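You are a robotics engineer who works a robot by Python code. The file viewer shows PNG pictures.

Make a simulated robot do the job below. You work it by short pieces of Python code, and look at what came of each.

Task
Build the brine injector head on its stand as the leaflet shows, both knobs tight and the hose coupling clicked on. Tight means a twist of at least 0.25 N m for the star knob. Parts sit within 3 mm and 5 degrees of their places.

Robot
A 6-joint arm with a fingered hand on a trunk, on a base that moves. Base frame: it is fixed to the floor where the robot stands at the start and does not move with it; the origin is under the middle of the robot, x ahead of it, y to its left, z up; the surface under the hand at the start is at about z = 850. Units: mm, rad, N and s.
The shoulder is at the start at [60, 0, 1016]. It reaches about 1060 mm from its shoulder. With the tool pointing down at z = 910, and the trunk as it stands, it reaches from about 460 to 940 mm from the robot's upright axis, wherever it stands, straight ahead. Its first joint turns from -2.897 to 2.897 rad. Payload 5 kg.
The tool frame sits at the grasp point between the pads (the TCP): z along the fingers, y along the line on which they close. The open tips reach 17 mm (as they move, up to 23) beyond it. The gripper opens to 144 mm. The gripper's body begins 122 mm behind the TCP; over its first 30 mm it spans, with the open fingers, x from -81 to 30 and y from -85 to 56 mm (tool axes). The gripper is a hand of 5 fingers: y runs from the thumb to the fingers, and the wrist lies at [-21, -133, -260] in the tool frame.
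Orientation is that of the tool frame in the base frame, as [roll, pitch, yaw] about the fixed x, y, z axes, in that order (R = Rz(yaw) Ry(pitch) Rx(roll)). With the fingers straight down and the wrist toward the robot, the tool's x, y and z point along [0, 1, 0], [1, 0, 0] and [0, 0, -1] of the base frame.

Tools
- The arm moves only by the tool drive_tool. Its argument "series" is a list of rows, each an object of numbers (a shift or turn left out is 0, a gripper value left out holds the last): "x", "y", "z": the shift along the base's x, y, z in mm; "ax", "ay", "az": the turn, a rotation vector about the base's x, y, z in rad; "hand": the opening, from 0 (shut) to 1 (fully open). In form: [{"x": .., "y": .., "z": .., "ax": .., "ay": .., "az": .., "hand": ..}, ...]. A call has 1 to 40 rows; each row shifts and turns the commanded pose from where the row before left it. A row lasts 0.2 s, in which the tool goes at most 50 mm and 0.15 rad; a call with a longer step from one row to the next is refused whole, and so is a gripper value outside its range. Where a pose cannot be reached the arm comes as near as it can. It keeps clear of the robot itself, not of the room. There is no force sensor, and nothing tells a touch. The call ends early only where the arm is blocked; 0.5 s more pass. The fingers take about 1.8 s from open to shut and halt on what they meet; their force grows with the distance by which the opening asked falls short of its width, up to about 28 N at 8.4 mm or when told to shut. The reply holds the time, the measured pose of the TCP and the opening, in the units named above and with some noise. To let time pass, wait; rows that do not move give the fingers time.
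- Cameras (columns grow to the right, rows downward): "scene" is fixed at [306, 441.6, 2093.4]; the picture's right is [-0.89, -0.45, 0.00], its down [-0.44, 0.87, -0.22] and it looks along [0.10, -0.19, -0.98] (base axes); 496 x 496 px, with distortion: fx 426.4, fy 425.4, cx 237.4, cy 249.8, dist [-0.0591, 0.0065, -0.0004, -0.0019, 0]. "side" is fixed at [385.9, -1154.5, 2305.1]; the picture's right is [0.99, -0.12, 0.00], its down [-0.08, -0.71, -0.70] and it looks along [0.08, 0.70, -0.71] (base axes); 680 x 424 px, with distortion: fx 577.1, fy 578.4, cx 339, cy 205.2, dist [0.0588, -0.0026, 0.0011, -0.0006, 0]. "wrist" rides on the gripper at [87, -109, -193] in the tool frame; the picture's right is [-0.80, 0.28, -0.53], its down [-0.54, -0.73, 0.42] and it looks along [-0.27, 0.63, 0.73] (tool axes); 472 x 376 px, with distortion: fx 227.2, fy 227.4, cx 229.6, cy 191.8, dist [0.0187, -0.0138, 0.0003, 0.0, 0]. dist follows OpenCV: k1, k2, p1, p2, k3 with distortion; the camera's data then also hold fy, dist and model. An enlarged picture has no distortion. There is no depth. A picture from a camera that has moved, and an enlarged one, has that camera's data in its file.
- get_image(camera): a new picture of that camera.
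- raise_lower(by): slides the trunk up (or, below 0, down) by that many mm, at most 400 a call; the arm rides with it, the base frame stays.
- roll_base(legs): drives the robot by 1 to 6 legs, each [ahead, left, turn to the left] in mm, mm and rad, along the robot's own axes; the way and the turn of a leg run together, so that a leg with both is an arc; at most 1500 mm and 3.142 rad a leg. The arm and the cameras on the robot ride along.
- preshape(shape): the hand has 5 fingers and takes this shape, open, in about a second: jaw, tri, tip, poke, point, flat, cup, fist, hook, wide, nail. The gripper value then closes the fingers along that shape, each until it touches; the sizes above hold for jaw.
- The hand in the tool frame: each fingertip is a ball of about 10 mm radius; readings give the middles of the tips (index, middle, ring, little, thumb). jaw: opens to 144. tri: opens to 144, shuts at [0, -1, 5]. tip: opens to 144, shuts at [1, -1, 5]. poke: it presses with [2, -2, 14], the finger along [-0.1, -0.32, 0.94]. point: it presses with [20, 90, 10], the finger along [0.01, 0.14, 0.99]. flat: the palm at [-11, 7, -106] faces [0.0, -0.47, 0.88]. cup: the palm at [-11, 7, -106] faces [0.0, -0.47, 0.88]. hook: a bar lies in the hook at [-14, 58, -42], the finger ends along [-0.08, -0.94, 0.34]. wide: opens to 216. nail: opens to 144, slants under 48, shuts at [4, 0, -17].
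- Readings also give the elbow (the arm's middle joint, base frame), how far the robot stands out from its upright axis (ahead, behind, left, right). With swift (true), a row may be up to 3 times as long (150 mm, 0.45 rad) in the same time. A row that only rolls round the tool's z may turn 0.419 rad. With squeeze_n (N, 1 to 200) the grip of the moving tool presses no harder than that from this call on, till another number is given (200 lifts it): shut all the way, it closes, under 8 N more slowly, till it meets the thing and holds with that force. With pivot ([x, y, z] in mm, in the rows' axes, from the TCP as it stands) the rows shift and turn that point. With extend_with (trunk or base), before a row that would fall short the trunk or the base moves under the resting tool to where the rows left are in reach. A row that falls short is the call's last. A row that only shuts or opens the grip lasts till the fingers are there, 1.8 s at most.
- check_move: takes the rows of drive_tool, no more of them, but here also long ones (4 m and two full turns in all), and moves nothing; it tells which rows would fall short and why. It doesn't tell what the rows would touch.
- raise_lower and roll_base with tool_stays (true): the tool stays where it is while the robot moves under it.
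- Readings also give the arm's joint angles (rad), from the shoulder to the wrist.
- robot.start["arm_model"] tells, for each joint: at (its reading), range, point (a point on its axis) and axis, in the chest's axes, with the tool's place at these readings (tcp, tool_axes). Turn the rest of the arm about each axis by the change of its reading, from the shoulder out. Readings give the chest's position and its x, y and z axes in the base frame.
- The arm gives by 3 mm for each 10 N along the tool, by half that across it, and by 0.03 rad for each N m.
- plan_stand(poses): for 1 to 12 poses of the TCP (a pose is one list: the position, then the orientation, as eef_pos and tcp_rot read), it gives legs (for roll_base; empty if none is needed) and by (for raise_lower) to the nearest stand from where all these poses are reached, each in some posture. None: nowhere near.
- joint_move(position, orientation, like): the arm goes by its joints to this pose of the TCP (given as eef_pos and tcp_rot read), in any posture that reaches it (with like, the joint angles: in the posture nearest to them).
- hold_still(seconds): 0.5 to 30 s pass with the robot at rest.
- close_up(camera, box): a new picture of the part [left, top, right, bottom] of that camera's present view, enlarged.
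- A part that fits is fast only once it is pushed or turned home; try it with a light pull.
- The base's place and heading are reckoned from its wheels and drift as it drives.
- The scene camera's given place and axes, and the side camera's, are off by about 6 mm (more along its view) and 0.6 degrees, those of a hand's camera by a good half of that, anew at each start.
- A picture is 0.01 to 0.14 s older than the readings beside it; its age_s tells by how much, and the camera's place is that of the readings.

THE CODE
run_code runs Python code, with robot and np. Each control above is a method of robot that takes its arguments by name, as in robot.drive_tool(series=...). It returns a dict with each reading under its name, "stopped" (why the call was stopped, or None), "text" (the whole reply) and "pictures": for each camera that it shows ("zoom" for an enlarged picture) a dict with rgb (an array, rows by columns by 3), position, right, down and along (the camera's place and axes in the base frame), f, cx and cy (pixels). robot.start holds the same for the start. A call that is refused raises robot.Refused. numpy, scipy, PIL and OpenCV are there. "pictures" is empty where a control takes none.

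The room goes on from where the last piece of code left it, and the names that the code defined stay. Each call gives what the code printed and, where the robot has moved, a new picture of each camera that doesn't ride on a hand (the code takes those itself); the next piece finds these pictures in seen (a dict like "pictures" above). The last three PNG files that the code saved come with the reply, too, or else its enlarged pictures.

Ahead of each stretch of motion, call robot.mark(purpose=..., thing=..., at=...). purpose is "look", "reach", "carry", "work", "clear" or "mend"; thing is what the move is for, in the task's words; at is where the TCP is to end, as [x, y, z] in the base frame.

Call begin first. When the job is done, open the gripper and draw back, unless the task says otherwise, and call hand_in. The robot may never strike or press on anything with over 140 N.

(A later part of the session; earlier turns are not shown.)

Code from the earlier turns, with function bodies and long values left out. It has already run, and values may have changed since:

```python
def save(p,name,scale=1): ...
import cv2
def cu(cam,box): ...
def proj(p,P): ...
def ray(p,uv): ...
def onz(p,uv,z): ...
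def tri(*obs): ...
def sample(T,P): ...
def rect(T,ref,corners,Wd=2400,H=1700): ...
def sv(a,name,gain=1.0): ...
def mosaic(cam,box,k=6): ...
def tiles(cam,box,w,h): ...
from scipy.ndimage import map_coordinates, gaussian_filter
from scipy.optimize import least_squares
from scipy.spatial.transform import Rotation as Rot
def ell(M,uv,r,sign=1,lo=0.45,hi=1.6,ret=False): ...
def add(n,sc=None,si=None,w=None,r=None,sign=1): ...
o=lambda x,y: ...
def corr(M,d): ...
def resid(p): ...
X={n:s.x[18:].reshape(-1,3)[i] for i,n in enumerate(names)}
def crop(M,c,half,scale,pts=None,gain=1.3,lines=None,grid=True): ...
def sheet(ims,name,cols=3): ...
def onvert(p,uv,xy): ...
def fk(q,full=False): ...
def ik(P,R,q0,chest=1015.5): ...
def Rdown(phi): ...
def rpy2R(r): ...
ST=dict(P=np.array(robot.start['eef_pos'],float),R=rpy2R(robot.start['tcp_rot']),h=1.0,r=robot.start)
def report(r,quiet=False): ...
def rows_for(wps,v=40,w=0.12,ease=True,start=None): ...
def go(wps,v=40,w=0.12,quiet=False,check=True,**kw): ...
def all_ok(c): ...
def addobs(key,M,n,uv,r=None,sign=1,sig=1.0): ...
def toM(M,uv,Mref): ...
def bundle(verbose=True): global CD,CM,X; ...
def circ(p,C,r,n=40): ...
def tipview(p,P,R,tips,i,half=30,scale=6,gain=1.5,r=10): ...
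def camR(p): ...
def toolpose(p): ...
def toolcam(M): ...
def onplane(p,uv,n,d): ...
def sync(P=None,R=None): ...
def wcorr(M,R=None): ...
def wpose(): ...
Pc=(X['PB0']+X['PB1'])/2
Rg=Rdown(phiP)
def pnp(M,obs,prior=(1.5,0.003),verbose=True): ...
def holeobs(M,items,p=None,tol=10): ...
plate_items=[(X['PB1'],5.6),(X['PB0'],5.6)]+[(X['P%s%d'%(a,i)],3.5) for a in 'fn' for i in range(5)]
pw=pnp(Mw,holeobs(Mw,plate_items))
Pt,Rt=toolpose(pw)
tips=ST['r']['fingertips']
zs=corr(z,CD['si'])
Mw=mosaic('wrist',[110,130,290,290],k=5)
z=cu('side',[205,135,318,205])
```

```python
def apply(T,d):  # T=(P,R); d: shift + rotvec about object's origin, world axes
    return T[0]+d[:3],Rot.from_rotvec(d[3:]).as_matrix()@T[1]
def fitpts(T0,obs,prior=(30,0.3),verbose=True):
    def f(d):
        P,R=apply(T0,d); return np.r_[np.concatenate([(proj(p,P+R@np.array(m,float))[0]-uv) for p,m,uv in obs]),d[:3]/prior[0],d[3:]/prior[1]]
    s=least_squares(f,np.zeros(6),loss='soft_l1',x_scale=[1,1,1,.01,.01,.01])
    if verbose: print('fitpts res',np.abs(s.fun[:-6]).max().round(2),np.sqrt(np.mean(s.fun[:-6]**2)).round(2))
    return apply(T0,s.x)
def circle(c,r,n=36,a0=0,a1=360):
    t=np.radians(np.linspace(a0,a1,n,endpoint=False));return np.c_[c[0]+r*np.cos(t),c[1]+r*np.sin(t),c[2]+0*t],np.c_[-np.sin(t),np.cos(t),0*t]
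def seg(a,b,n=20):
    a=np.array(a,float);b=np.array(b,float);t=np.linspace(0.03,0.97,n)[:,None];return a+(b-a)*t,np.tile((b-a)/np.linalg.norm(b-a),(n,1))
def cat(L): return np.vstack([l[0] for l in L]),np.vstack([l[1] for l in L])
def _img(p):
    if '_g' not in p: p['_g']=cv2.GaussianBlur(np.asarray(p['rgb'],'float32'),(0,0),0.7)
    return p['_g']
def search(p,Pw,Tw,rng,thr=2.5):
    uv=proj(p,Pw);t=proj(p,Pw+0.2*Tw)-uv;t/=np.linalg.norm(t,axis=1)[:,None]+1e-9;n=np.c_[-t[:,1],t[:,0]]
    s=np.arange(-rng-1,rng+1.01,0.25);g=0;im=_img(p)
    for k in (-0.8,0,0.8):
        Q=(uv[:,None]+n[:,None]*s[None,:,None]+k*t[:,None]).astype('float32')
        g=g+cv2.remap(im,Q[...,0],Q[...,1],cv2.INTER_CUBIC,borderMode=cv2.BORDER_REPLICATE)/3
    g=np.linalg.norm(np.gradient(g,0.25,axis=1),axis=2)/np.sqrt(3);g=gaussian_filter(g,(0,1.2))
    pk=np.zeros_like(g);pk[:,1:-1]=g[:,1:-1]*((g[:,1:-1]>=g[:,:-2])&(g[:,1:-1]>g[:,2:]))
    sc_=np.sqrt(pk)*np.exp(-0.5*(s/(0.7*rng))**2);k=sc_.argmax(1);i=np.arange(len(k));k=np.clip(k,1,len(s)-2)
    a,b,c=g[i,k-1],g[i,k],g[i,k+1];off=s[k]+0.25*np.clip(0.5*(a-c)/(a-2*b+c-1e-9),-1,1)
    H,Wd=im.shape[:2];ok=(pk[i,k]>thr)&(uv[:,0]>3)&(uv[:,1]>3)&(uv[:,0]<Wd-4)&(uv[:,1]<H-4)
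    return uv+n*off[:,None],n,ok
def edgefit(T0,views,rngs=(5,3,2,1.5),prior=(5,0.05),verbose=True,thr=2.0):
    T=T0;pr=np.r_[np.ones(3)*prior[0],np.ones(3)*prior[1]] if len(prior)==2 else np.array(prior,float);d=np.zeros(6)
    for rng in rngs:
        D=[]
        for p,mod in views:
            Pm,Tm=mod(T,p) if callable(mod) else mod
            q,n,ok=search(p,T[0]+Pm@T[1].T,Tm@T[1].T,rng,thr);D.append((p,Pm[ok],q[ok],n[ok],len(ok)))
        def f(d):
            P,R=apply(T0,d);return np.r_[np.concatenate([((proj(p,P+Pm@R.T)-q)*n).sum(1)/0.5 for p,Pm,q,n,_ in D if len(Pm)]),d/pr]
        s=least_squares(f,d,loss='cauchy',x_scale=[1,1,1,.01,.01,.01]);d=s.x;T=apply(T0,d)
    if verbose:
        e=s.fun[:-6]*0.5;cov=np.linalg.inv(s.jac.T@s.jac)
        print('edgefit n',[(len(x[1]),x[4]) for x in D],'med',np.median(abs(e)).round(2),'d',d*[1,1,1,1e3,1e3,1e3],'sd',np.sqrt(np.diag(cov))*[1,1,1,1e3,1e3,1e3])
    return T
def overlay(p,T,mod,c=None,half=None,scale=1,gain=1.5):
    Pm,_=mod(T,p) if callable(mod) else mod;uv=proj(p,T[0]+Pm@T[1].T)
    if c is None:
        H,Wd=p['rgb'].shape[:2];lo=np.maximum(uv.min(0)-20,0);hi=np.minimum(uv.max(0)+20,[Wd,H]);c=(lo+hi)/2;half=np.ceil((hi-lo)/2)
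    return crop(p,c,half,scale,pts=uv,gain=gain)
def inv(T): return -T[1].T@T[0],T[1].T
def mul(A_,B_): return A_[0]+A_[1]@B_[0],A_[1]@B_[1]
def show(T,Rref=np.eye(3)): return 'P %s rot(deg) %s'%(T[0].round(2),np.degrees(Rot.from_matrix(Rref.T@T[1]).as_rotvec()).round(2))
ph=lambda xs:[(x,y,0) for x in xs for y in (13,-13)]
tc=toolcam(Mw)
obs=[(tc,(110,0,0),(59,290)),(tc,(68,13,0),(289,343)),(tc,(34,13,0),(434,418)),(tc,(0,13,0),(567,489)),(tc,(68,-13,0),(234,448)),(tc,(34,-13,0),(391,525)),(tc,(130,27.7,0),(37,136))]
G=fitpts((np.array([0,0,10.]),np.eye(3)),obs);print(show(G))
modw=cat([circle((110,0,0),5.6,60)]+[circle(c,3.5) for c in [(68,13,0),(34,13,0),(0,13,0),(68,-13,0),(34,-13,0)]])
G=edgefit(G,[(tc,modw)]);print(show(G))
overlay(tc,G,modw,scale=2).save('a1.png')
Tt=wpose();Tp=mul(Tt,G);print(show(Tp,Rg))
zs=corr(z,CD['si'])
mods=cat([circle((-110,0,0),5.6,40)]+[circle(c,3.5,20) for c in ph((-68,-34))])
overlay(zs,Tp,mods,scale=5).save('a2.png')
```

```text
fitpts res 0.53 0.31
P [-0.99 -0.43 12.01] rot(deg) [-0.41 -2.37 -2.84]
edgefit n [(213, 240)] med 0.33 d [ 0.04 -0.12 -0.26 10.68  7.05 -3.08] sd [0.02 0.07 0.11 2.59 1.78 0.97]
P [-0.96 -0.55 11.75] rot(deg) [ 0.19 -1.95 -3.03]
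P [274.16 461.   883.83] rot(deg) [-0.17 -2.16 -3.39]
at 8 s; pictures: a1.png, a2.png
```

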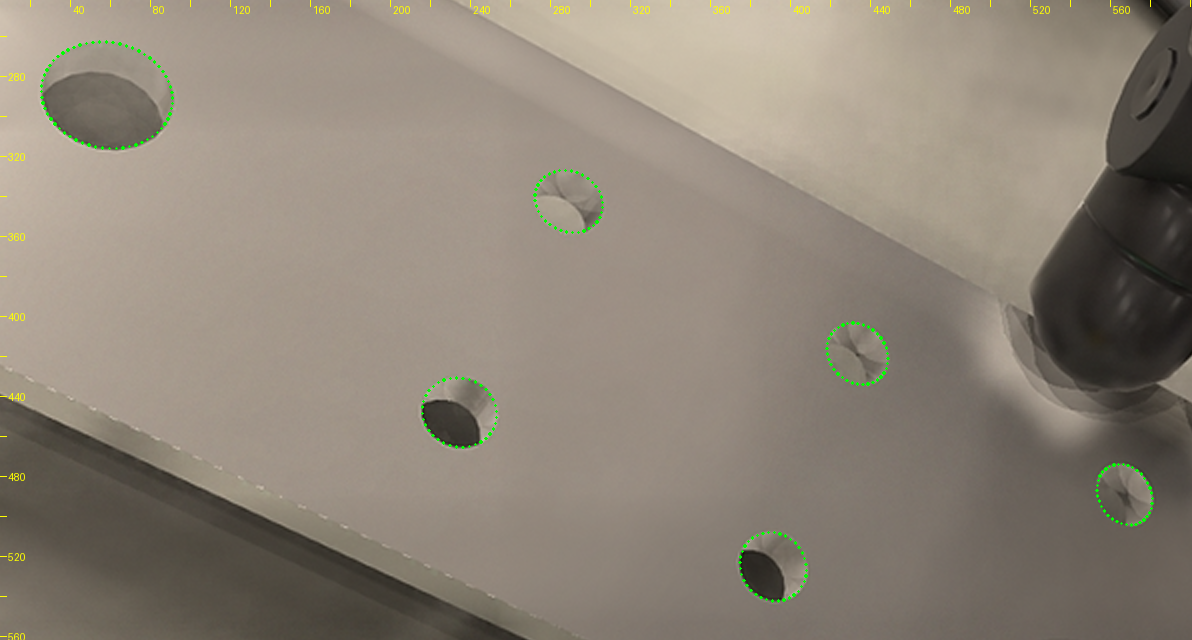

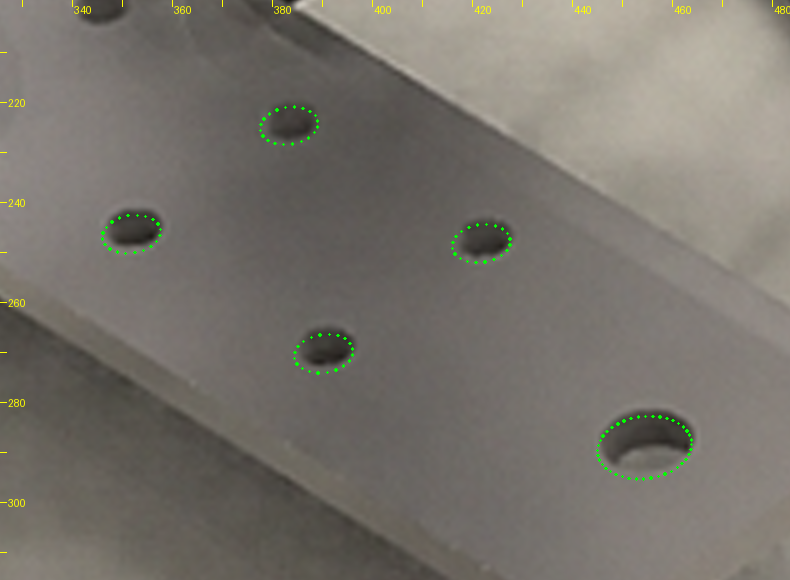

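```python
Sc=(X['postL']+X['postR'])/2; dS=X['postL']-X['postR']; phiS=np.degrees(np.arctan2(dS[1],dS[0]))-90; RS=Rdown(phiS); ZP=Sc[2]
uS=RS[:,0].copy();vS=RS[:,1].copy();print(Sc,phiS)
def Sp(u,v,z): return np.array([Sc[0],Sc[1],0])+u*uS+v*vS+[0,0,z]
def toS(P): d=np.array(P)-[Sc[0],Sc[1],0]; return np.array([d@uS,d@vS,d[2]])
def spline(pts,n):
    pts=np.array(pts,float);t=np.linspace(0,1,400)[:,None]
    from scipy.interpolate import BSpline
    k=min(2,len(pts)-1);kn=np.r_[np.zeros(k),np.linspace(0,1,len(pts)-k+1),np.ones(k)]
    return BSpline(kn,pts,k)(t[:,0])
def flow(pts,R1=None,h1=None,v=40,w=0.12,rspan=(0,1),hspan=(0,1),rv=None,start=None,slow_end=0.35,slow_start=0.45):
    # smooth path from the present pose through control points; turning and opening on the way
    P,R,h=start or (ST['P'],ST['R'],ST['h']);R1=R if R1 is None else R1;h1=h if h1 is None else h1
    C=spline([P]+list(pts),0);L=np.r_[0,np.cumsum(np.linalg.norm(np.diff(C,axis=0),axis=1))];s=L/max(L[-1],1e-9)
    rv=Rot.from_matrix(R1@R.T).as_rotvec() if rv is None else np.array(rv,float)
    fr=np.clip((s-rspan[0])/(rspan[1]-rspan[0]),0,1);fh=np.clip((s-hspan[0])/(hspan[1]-hspan[0]),0,1)
    cost=np.r_[0,np.cumsum(np.maximum.reduce([np.diff(L)/v,np.diff(fr)*np.linalg.norm(rv)/w,np.diff(fh)*abs(h1-h)/0.11]))]
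    n=int(np.ceil(cost[-1]-slow_end-slow_start))+2
    wts=np.ones(n);wts[0]=slow_start;wts[-1]=slow_end;cc=np.cumsum(wts)/wts.sum()*cost[-1]
    out=[]
    for c in cc:
        out.append(dict(P=np.array([np.interp(c,cost,C[:,i]) for i in range(3)]),R=Rot.from_rotvec(rv*np.interp(c,cost,fr)).as_matrix()@R,h=h+(h1-h)*np.interp(c,cost,fh),n=1))
    return out
sync(*Tt)
Tg=mul((Sp(0,0,ZP+6+6),RS),inv(G));print(show(Tg,RS))
P0=ST['P']
wps=flow([P0+[0,0,130],P0+[40,-70,185],Tg[0]+[-20,30,22],Tg[0]],Tg[1],v=28,rspan=(0.15,0.85))
for w_ in wps: print(w_['P'],end='')
r=go(wps)
```

```text
[ 486.38  134.4  1036.93] 22.732521388826626
P [ 486.68  135.1  1060.7 ] rot(deg) [-0.19  1.95  3.03]
[273.96 461.99 908.12][274.47 461.11 935.99][275.68 458.99 963.77][277.91 455.09 991.28][ 281.73  448.4  1018.05][ 288.33  436.85 1042.44][ 299.36  417.82 1059.14][ 313.22  395.49 1068.33][ 327.98  372.51 1073.95][ 343.11  349.37 1077.54][ 358.45  326.19 1079.78][ 373.9   303.02 1081.07][ 389.44  279.86 1081.63][ 405.01  256.73 1081.62][ 420.57  233.6  1081.03][ 436.12  210.48 1079.65][ 451.61  187.43 1077.15][ 466.96  164.56 1072.85][ 481.84  142.35 1065.08][ 486.68  135.1  1060.7 ]check: every row is in reach
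fingertips at the last pose, as now bent (base frame): [[509.0, 155.0, 1058.0], [521.0, 135.0, 1056.0], [493.0, 96.0, 1153.0], [497.0, 80.0, 1159.0], [462.0, 127.0, 1059.0]]
t 12.7 stopped None P [ 486.5  137.1 1060.9] err [-0.18  2.    0.2 ] rot err mrad [ 9.77 -1.01 -4.89] w 0.1
  tips [[12.8, 6.5, 6.4], [-12.1, 5.0, 5.1], [-35.8, -7.1, -90.1], [-52.1, -9.1, -98.0], [1.5, -3.6, 2.9]] q [-0.192, -0.38, 0.0, 2.143, -0.045, 0.866, -0.456] chest [1.0, 0.6, 1016.1]
at 13 s; pictures: scene, side
```

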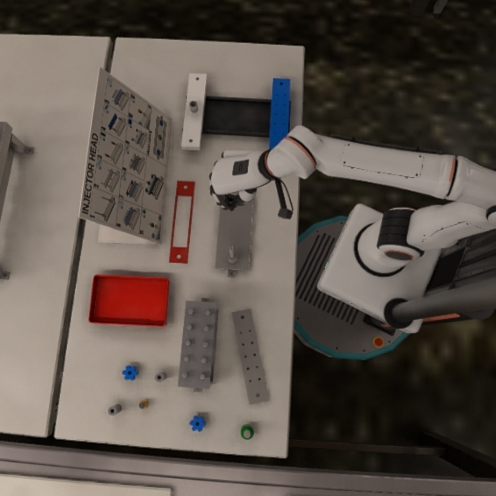

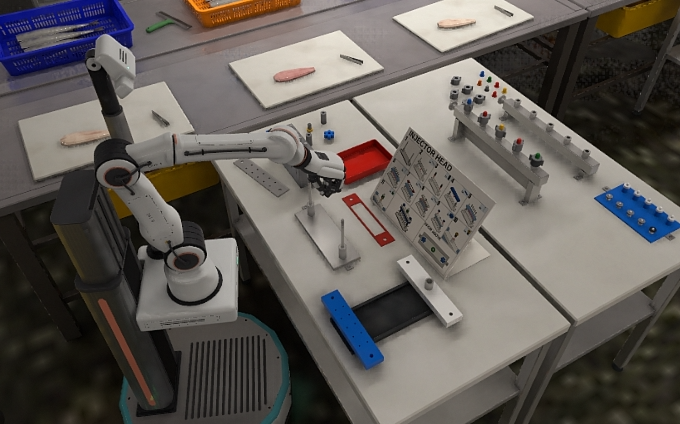

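```python
def fixed(cam,box): return corr(mosaic(cam,box),CD[cam[:2]])
a=fixed('scene',[215,300,297,412]); b=fixed('side',[222,145,335,215])
pb0=onz(a,ell(a,proj(a,X['PB0'])[0],12),859.1)
sheet([crop(a,np.array(a['rgb'].shape[1::-1])/2,np.array(a['rgb'].shape[1::-1])//2,1.3),crop(b,np.array(b['rgb'].shape[1::-1])/2,np.array(b['rgb'].shape[1::-1])//2,1.3)],'a1.png')
```

```text
at 15 s; pictures: a1.png
```

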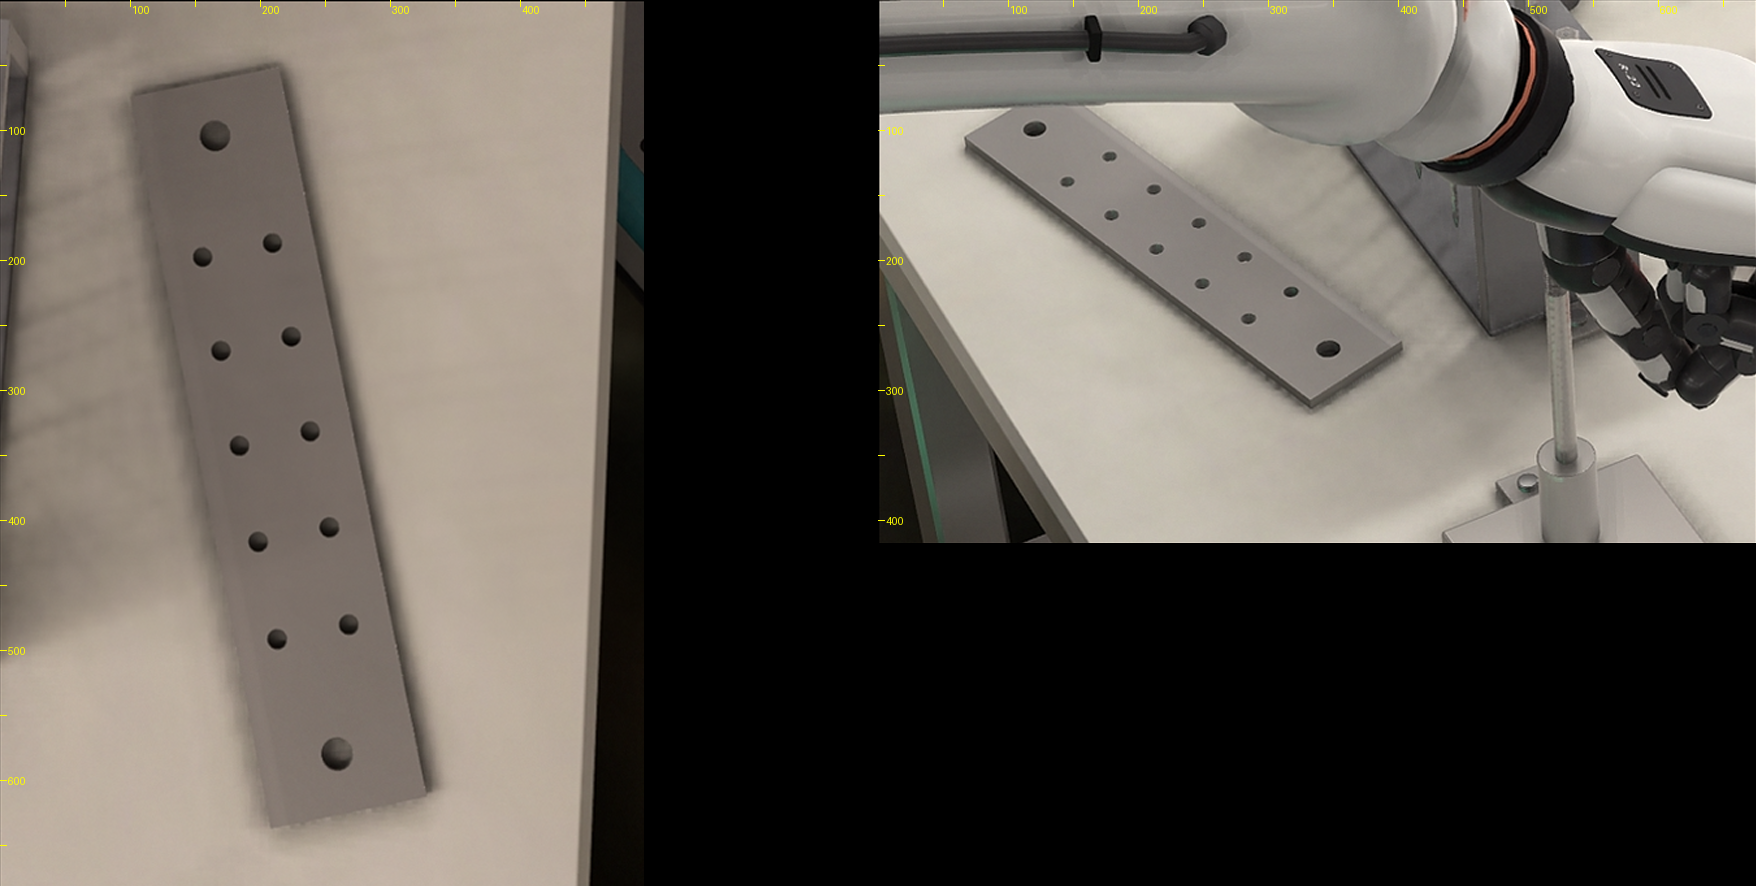

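```python
obs=[(a,(-110,0,0),(165,104)),(a,(110,0,0),(259,579)),(a,(68,13,0),(213,491)),(a,(-68,-13,0),(209,186)),(b,(-110,0,0),(346,268)),(b,(110,0,0),(120,98)),(b,(-68,13,0),(317,224))]
Tp=fitpts((Pc,Rg),obs)
modp=cat([circle((x,0,0),5.6,40) for x in(110,-110)]+[circle(c,3.5,20) for c in ph((-68,-34,0,34,68))])
Tp=edgefit(Tp,[(a,modp),(b,modp)]);print(show(Tp,Rg))
phiP=np.degrees(np.arctan2(Tp[1][1,1],Tp[1][0,1]));Rg=Rdown(phiP);Pc=Tp[0].copy();Pc[2]=859.1
robot.mark(purpose='mend',thing='grey stripper plate',at=[float(Pc[0]),float(Pc[1]),855.])
r=robot.preshape(shape='nail');ST['h']=1.0;report(r)
sync(*wpose())
P0=ST['P'];Pt=np.array([Pc[0],Pc[1],890])
wps=flow([P0+[-50,60,25],Pt+[10,-40,180],Pt+[0,0,70],Pt],Rg,0.45,v=45,hspan=(0,0.7),rspan=(0.1,0.8))
r=go(wps)
Mw=mosaic('wrist',[110,130,290,290],k=5); sv(Mw['rgb'],'a1.png',1.6)
z=cu('side',[205,135,318,205]);save(z,'a2.png',2)
```

```text
fitpts res 0.45 0.18
edgefit n [(280, 280), (280, 280)] med 0.11 d [-0.01  0.13 -0.36  1.59 -6.8  -0.43] sd [0.02 0.02 0.04 1.97 2.51 0.27]
P [273.93 460.21 859.19] rot(deg) [ 0.03  0.   -0.1 ]
t 15.9 stopped None P [ 486.5  137.1 1061. ] err [-0.18  2.    0.3 ] rot err mrad [ 7.88 -1.69 -6.88] w 131.9
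  tips [[3.1, 77.3, 4.9], [-13.1, -5.8, -65.1], [-34.6, -9.7, -79.6], [-50.8, -12.1, -90.0], [0.5, -76.8, 3.7]] q [-0.192, -0.38, 0.0, 2.143, -0.047, 0.866, -0.452] chest [1.0, 0.6, 1016.1]
check: every row is in reach
fingertips at the last pose, as now bent (base frame): [[334.0, 511.0, 886.0], [277.0, 446.0, 956.0], [287.0, 427.0, 971.0], [296.0, 412.0, 980.0], [210.0, 411.0, 887.0]]
t 19.2 stopped None P [271.2 463.5 891.2] err [-2.73  3.29  1.2 ] rot err mrad [-4.06  5.2   0.34] w 67.9
  tips [[2.0, 24.4, -1.6], [-12.7, -4.9, -73.0], [-35.6, -9.8, -84.4], [-51.3, -10.4, -92.6], [0.7, -25.8, 0.1]] q [-1.251, -0.019, 0.0, 2.241, -0.925, 0.567, 1.066] chest [0.5, 0.9, 1015.5]
at 19 s; pictures: scene, side, a1.png, a2.png
```

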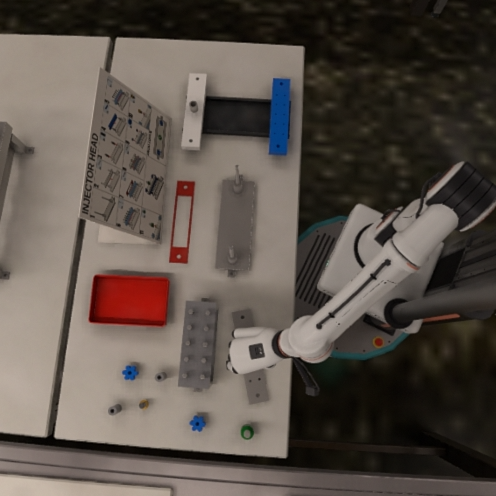

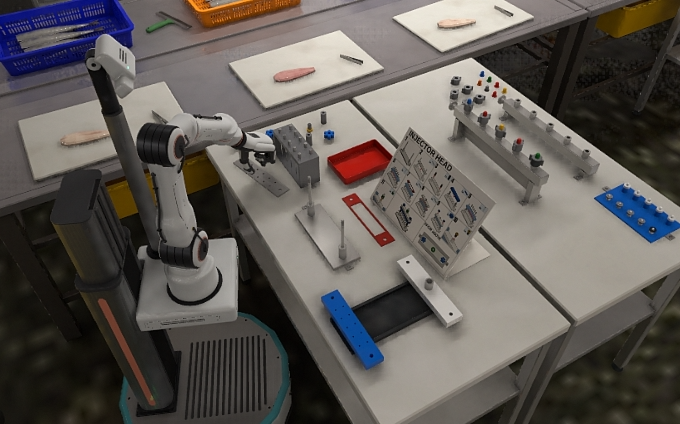

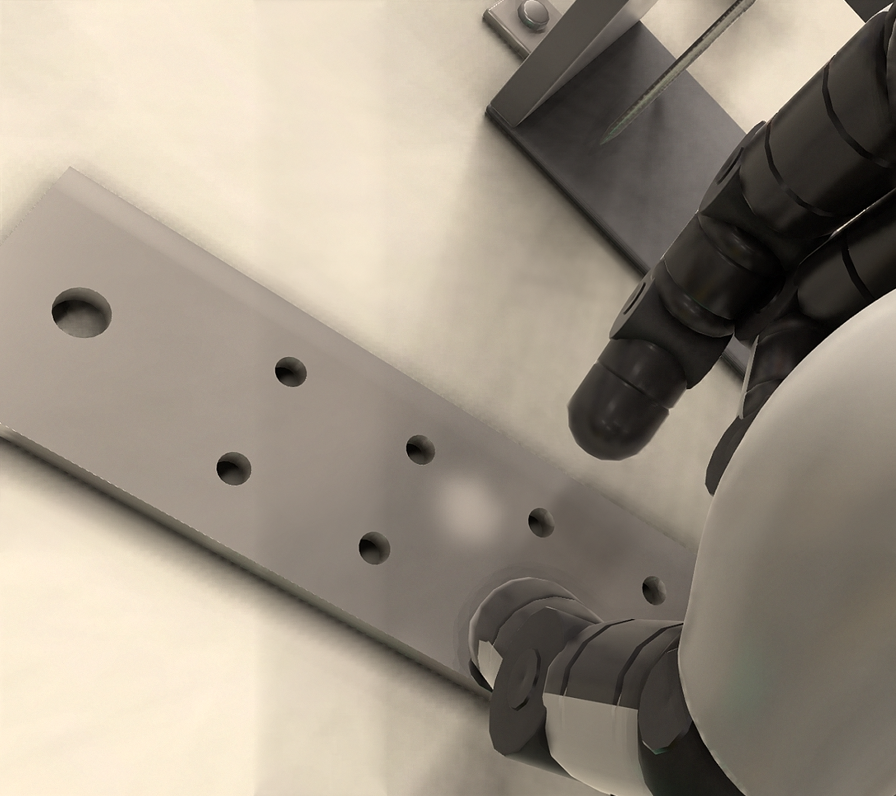

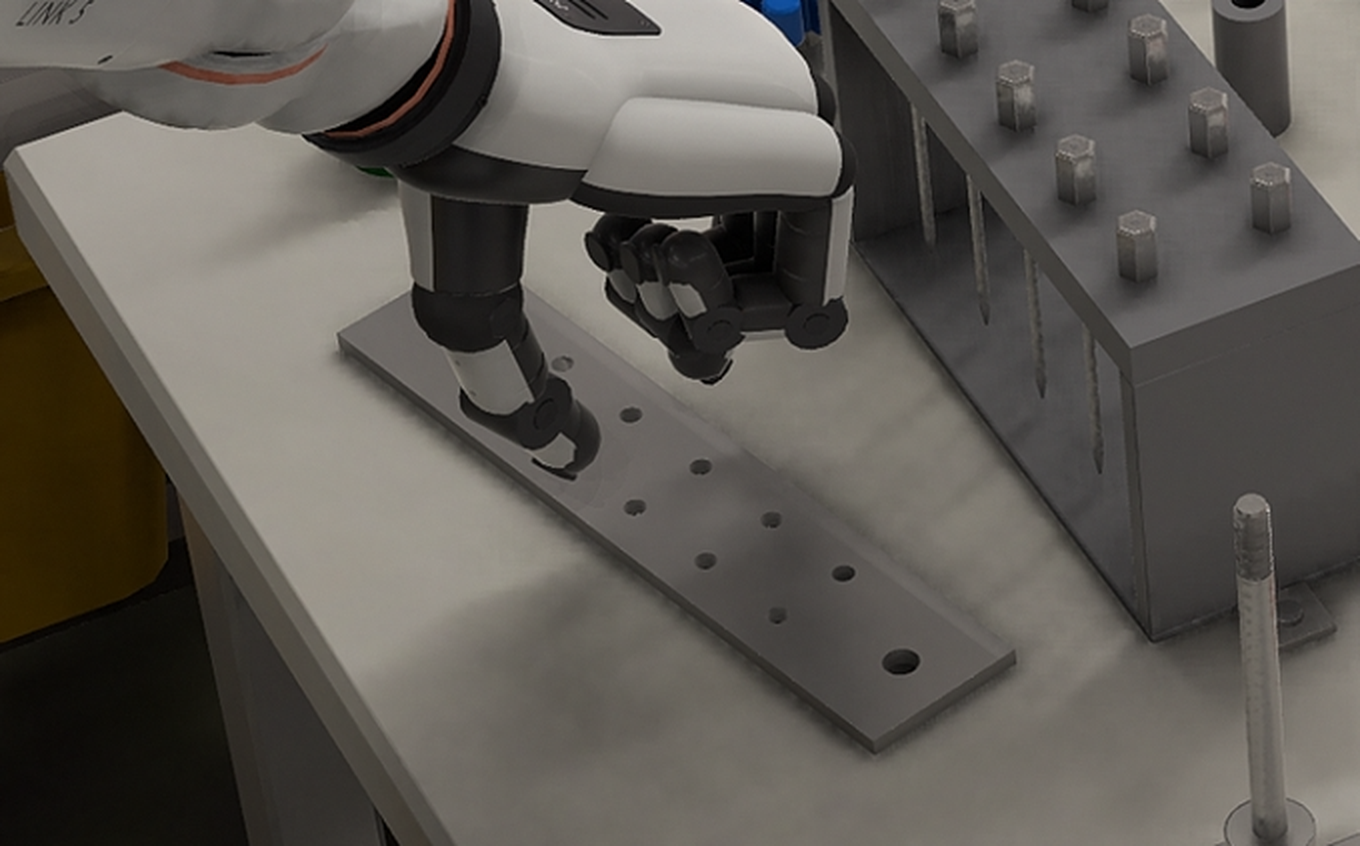

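```python
def items_of(T,L): return [(T[0]+T[1]@np.array(m,float),r_) for m,r_ in L]
PL=[((110,0,0),5.6),((-110,0,0),5.6)]+[(c,3.5) for c in ph((-68,-34,0,34,68))]
pw=pnp(Mw,holeobs(Mw,items_of((Pc,Rg),PL))); Pt,Rt=toolpose(pw);print(Pt,ST['mP'],wpose()[0],1e3*Rot.from_matrix(Rt@Rg.T).as_rotvec())
tips=ST['r']['fingertips'];zs=corr(z,CD['si'])
def intool(p,T): 
    N=dict(p);N['position']=T[1].T@(p['position']-T[0]);N['right'],N['down'],N['along']=(T[1].T@camR(p)).T;return N
zt=intool(zs,(Pt,Rt))
print('thumb nail tip',onplane(zt,(577/2,477/2),[1,0,0],0.7),'back',onplane(zt,(533/2,459/2),[1,0,0],0.7),'index nail',onplane(zt,(708/2,382/2),[1,0,0],2))
sheet([tipview(zs,Pt,Rt,tips,4,40,7,2.5),tipview(zs,Pt,Rt,tips,0,40,7,2.5),tipview(pw,Pt,Rt,tips,0,70,4,2.5),tipview(pw,Pt,Rt,tips,4,70,4,2.5)],'a1.png',2)
```

```text
pnp corr [ 1.08  0.84 -0.29 -0.01 -0.74 -0.07] rms px 0.07600000000000001 7
[270.38 464.13 891.47] [271.2 463.5 891.2] [269.16 463.3  891.66] [-1.27  4.51  0.22]
thumb nail tip [  0.7  -27.63  14.41] back [  0.7  -42.27  -2.26] index nail [ 2.   25.45  9.8 ]
at 19 s; pictures: a1.png
```

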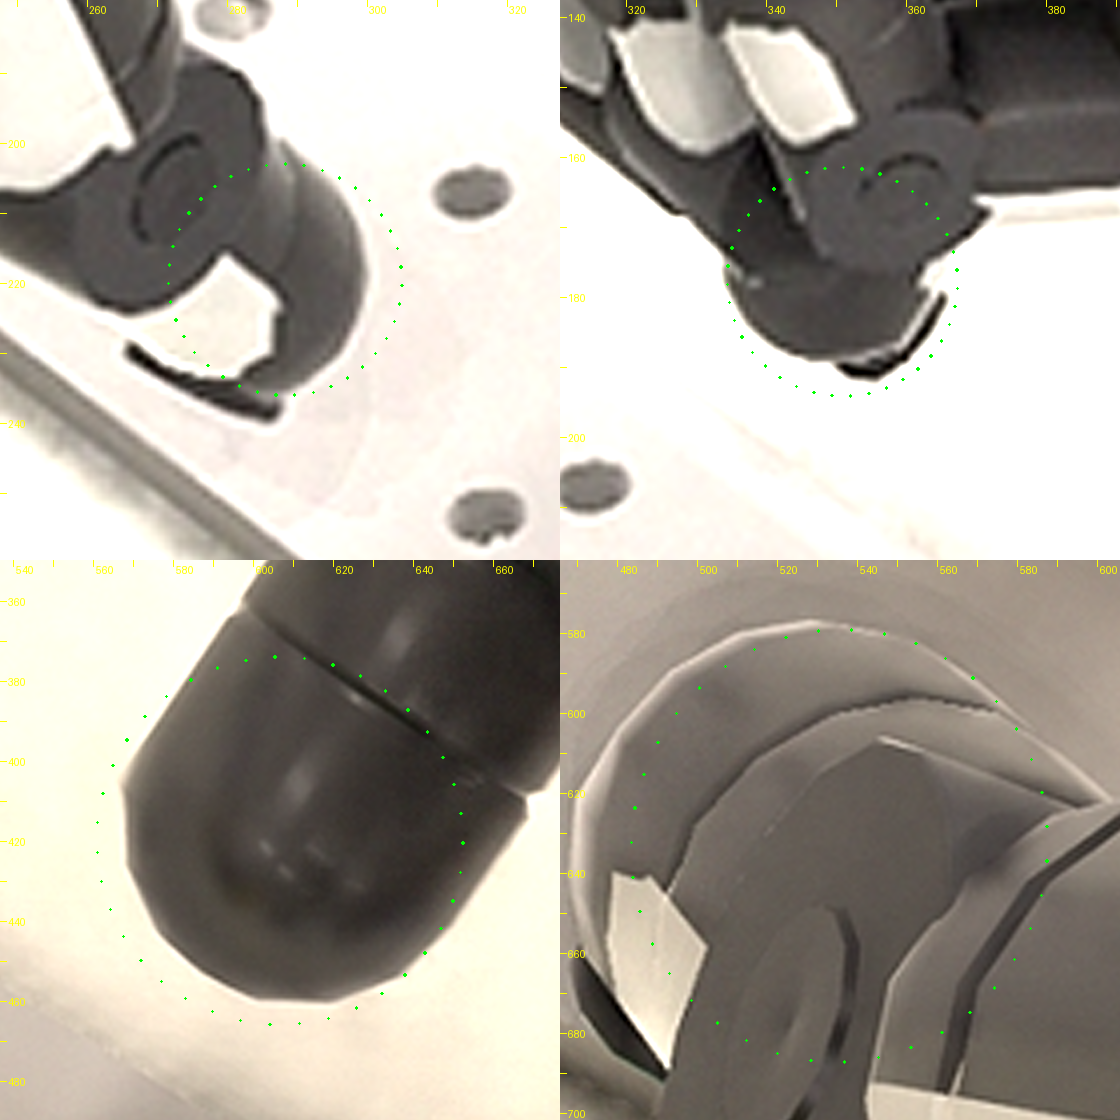

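```python
PNP=[]
def logpnp(M,pw): PNP.append((dict(position=M['position'],right=M['right'],down=M['down'],along=M['along']),dict(position=pw['position'],right=pw['right'],down=pw['down'],along=pw['along']),ST['mP'].copy(),ST['mR'].copy()))
logpnp(Mw,pw)
sync(Pt,Rt)
Rx=lambda a:Rot.from_euler('x',a,degrees=True).as_matrix();Ry=lambda a:Rot.from_euler('y',a,degrees=True).as_matrix();Rz=lambda a:Rot.from_euler('z',a,degrees=True).as_matrix()
Rn=Rg@Rx(3);Pg=Pc+Rg@np.array([-1.2,1.0,0]);Pg[2]=866.0
r=go([dict(P=Pg+[0,0,16],R=Rn,h=0.57,n=2),dict(P=Pg+[0,0,6],n=1),dict(P=Pg,n=2)],check=False)
Mw=mosaic('wrist',[110,130,290,290],k=5); sv(Mw['rgb'],'a1.png',1.6)
z=cu('side',[205,140,318,210]);save(z,'a2.png',2)
pw=pnp(Mw,holeobs(Mw,items_of((Pc,Rg),PL))); Pt,Rt=toolpose(pw);logpnp(Mw,pw);print(Pt,Pg,1e3*Rot.from_matrix(Rt@Rn.T).as_rotvec())
for i in (0,4): print(Rg.T@(Pt+Rt@np.array(ST['r']['fingertips'][i])-Pc))
```

```text
t 20.7 stopped None P [280.3 457.1 869.5] err [ 4.84 -2.78  3.5 ] rot err mrad [ 8.66 -9.43  3.33] w 79.9
  tips [[0.2, 49.1, 4.7], [-13.0, -6.3, -67.0], [-35.2, -9.8, -78.7], [-50.8, -11.0, -87.8], [0.3, -51.7, 4.9]] q [-1.213, 0.028, 0.0, 2.241, -0.883, 0.52, 1.033] chest [0.3, 0.6, 1015.6]
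pnp corr [ 0.16  0.65  0.32 -0.33  0.28  0.74] rms px 0.144 7
[278.63 458.7  869.48] [275.46 459.88 866.  ] [ 5.4 -8.9  1.3]
[-3.82 51.63 -3.62]
[ -3.85 -49.08  -7.65]
at 21 s; pictures: scene, side, a1.png, a2.png
```

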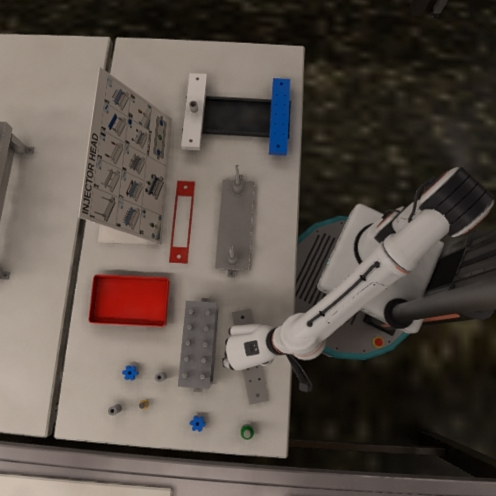

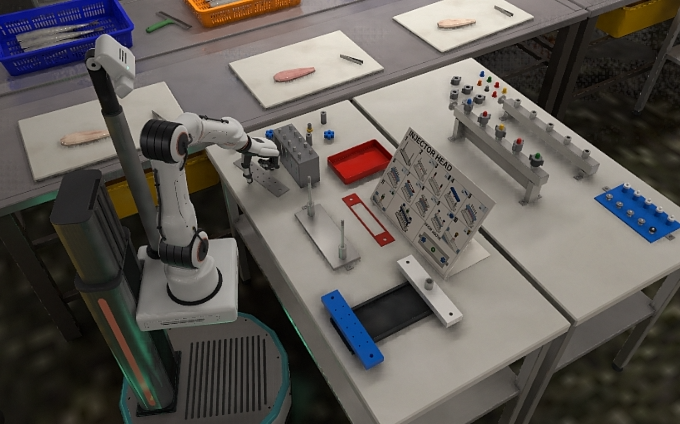

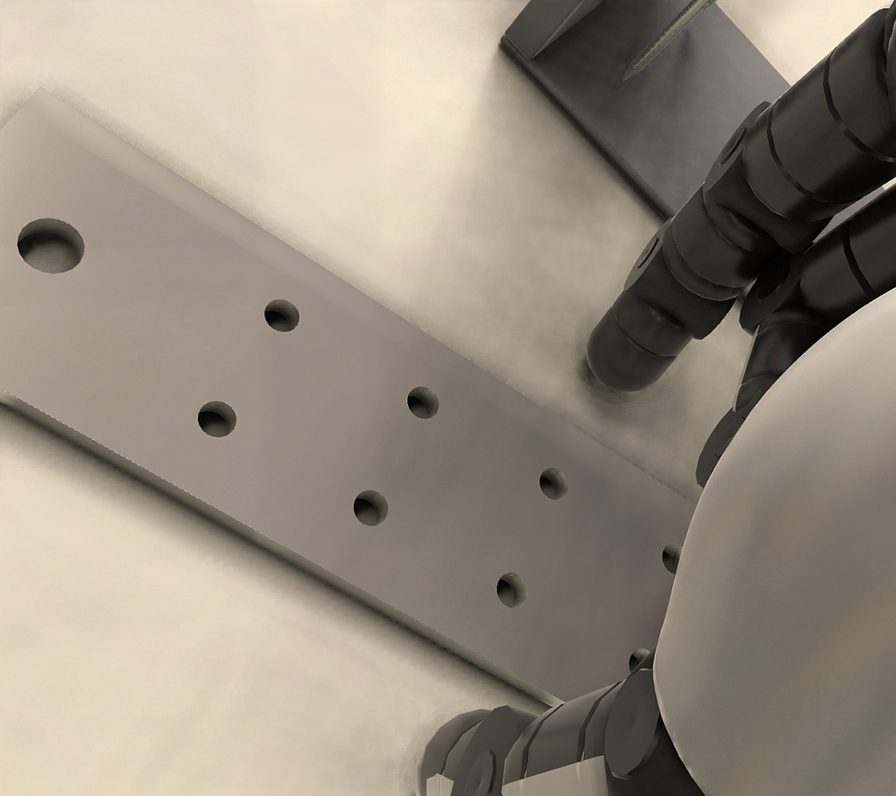

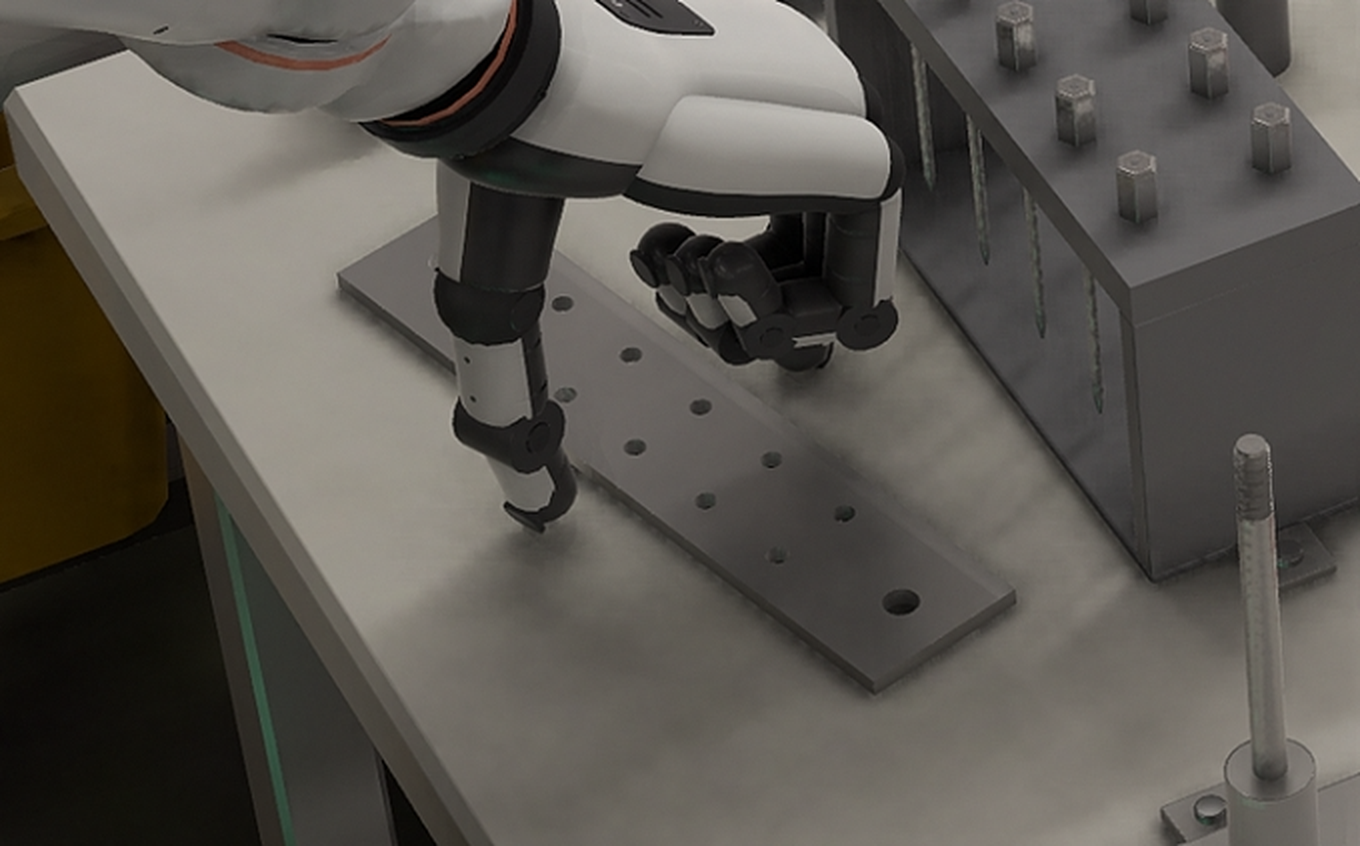

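```python
r=go([dict(P=ST['P']+Rg@np.array([2.5,0,0]),h=0.52,n=1),dict(h=0.0,n=1)],check=False,squeeze_n=18)
def wshot(box=[110,130,290,290],k=5): return mosaic('wrist',box,k)
Mw=wshot(); sv(Mw['rgb'],'a1.png',1.6)
z=cu('side',[205,140,318,210]);save(z,'a2.png',2)
pw=pnp(Mw,holeobs(Mw,items_of((Pc,Rg),PL),tol=14)); Pt,Rt=toolpose(pw);print(Pt,Pg,1e3*Rot.from_matrix(Rt@Rn.T).as_rotvec())
for i in (0,4): print(Rg.T@(Pt+Rt@np.array(ST['r']['fingertips'][i])-Pc))
```

```text
t 22.0 stopped None P [276.5 459.5 866.2] err [ 2.58 -2.35  0.2 ] rot err mrad [-2.16  1.14  1.34] w 69.2
  tips [[0.6, 28.6, 0.7], [-11.1, -4.6, -81.3], [-36.3, -8.2, -90.3], [-52.3, -8.3, -97.4], [1.0, -27.8, 0.3]] q [-1.216, 0.037, 0.0, 2.232, -0.864, 0.527, 1.016] chest [0.6, 1.1, 1015.4]
pnp corr [ 0.07  1.31  0.56  1.04 -0.23 -1.59] rms px 0.072 6
[276.59 460.7  867.2 ] [275.46 459.88 866.  ] [-2.11 -0.04  0.03]
[-0.65 30.93 -5.87]
[ -0.25 -25.37  -9.29]
at 22 s; pictures: scene, side, a1.png, a2.png
```

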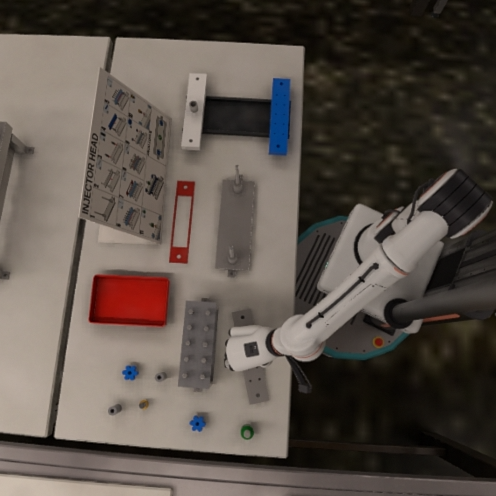

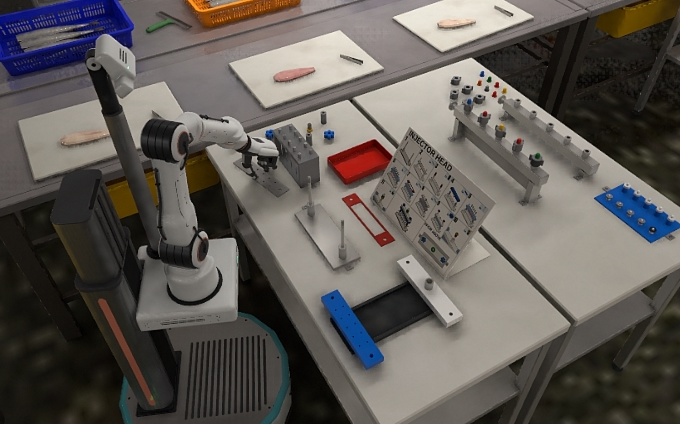

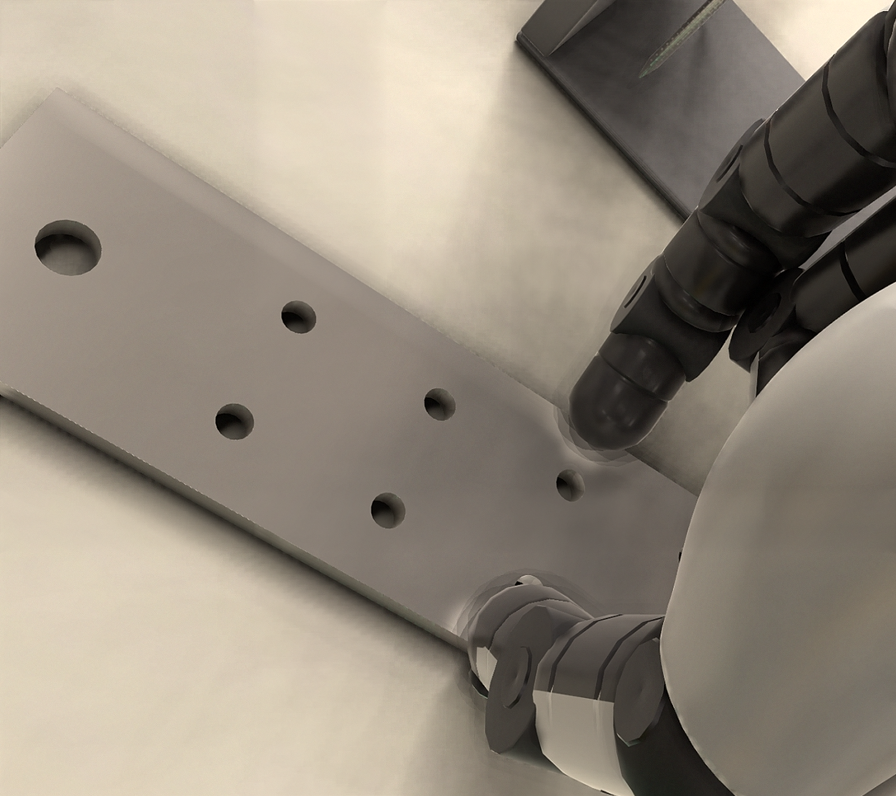

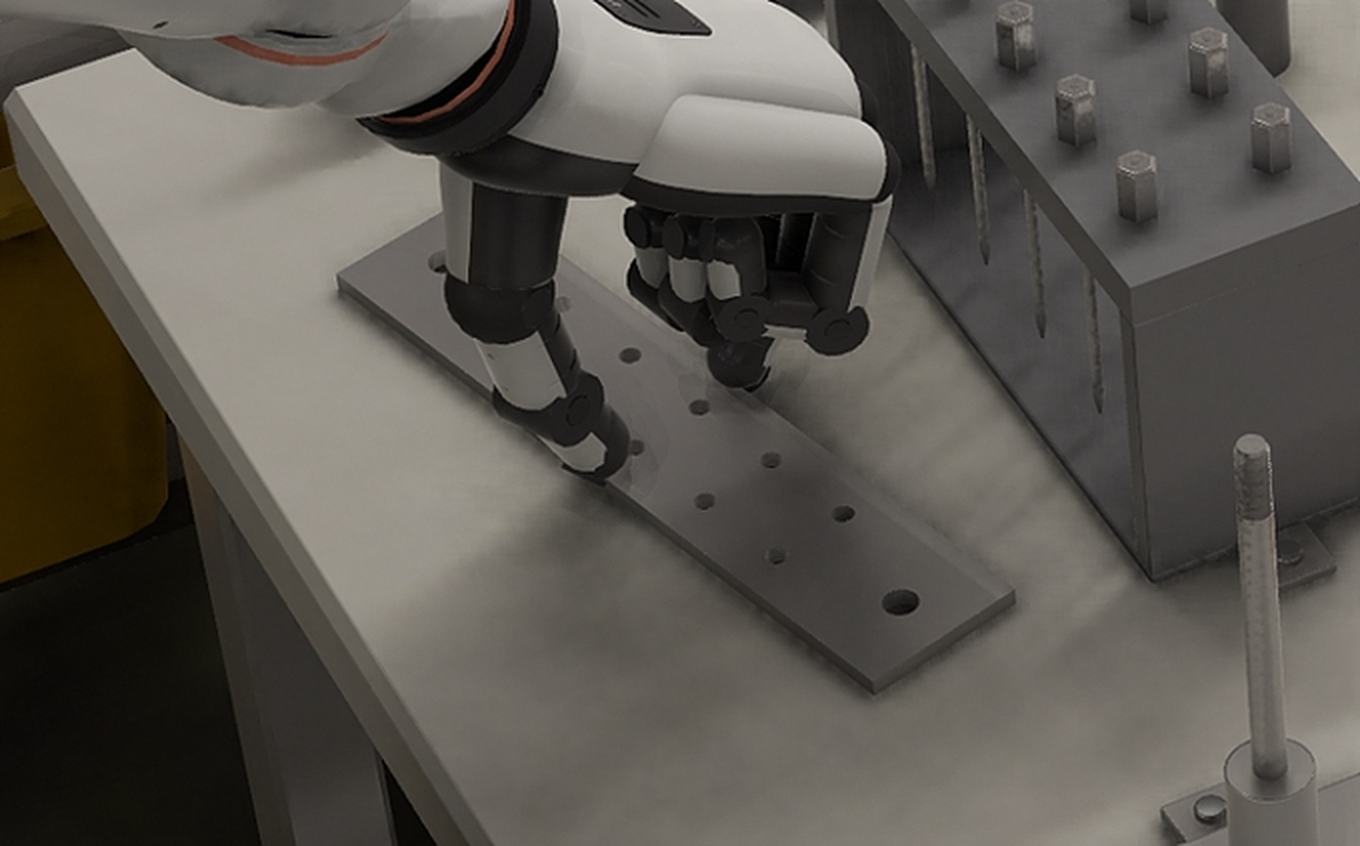

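```python
robot.mark(purpose='carry',thing='grey stripper plate',at=[486.5,134.5,927.])
G0_=mul(inv((Pt,Rt)),(Pc,Rg));print(show(G0_))
r=go([dict(P=ST['P']+[0,0,24],n=3)],check=False)
Mw=wshot(); sv(Mw['rgb'],'a1.png',1.6)
z=cu('side',[205,135,318,205]);save(z,'a2.png',2)
tc=toolcam(Mw);G=edgefit(G0_,[(tc,modw)],rngs=(14,9,5,3,2),prior=(10,0.1));print(show(G))
overlay(tc,G,modw,scale=2).save('a3.png')
```

```text
P [ 1.27 -1.97  8.21] rot(deg) [-3.07  0.1  -0.  ]
t 23.1 stopped None P [275.9 457.2 888.3] err [ 1.98 -4.65 -1.7 ] rot err mrad [ 0.92 -2.8   0.34] w 20.7
  tips [[1.3, 36.2, -12.3], [-12.7, -5.3, -68.2], [-35.2, -9.9, -79.4], [-52.1, -11.6, -86.2], [0.5, -41.0, -4.8]] q [-1.216, -0.005, 0.0, 2.217, -0.812, 0.581, 0.925] chest [0.5, 0.9, 1015.4]
edgefit n [(21, 240)] med 0.34 d [  0.6   -0.7   -3.26 138.86   7.05  -5.35] sd [ 0.48  0.74  1.35 35.94 51.06 36.28]
P [ 1.87 -2.66  4.95] rot(deg) [ 4.88  0.51 -0.29]
at 25 s; pictures: scene, side, a1.png, a2.png, a3.png
```

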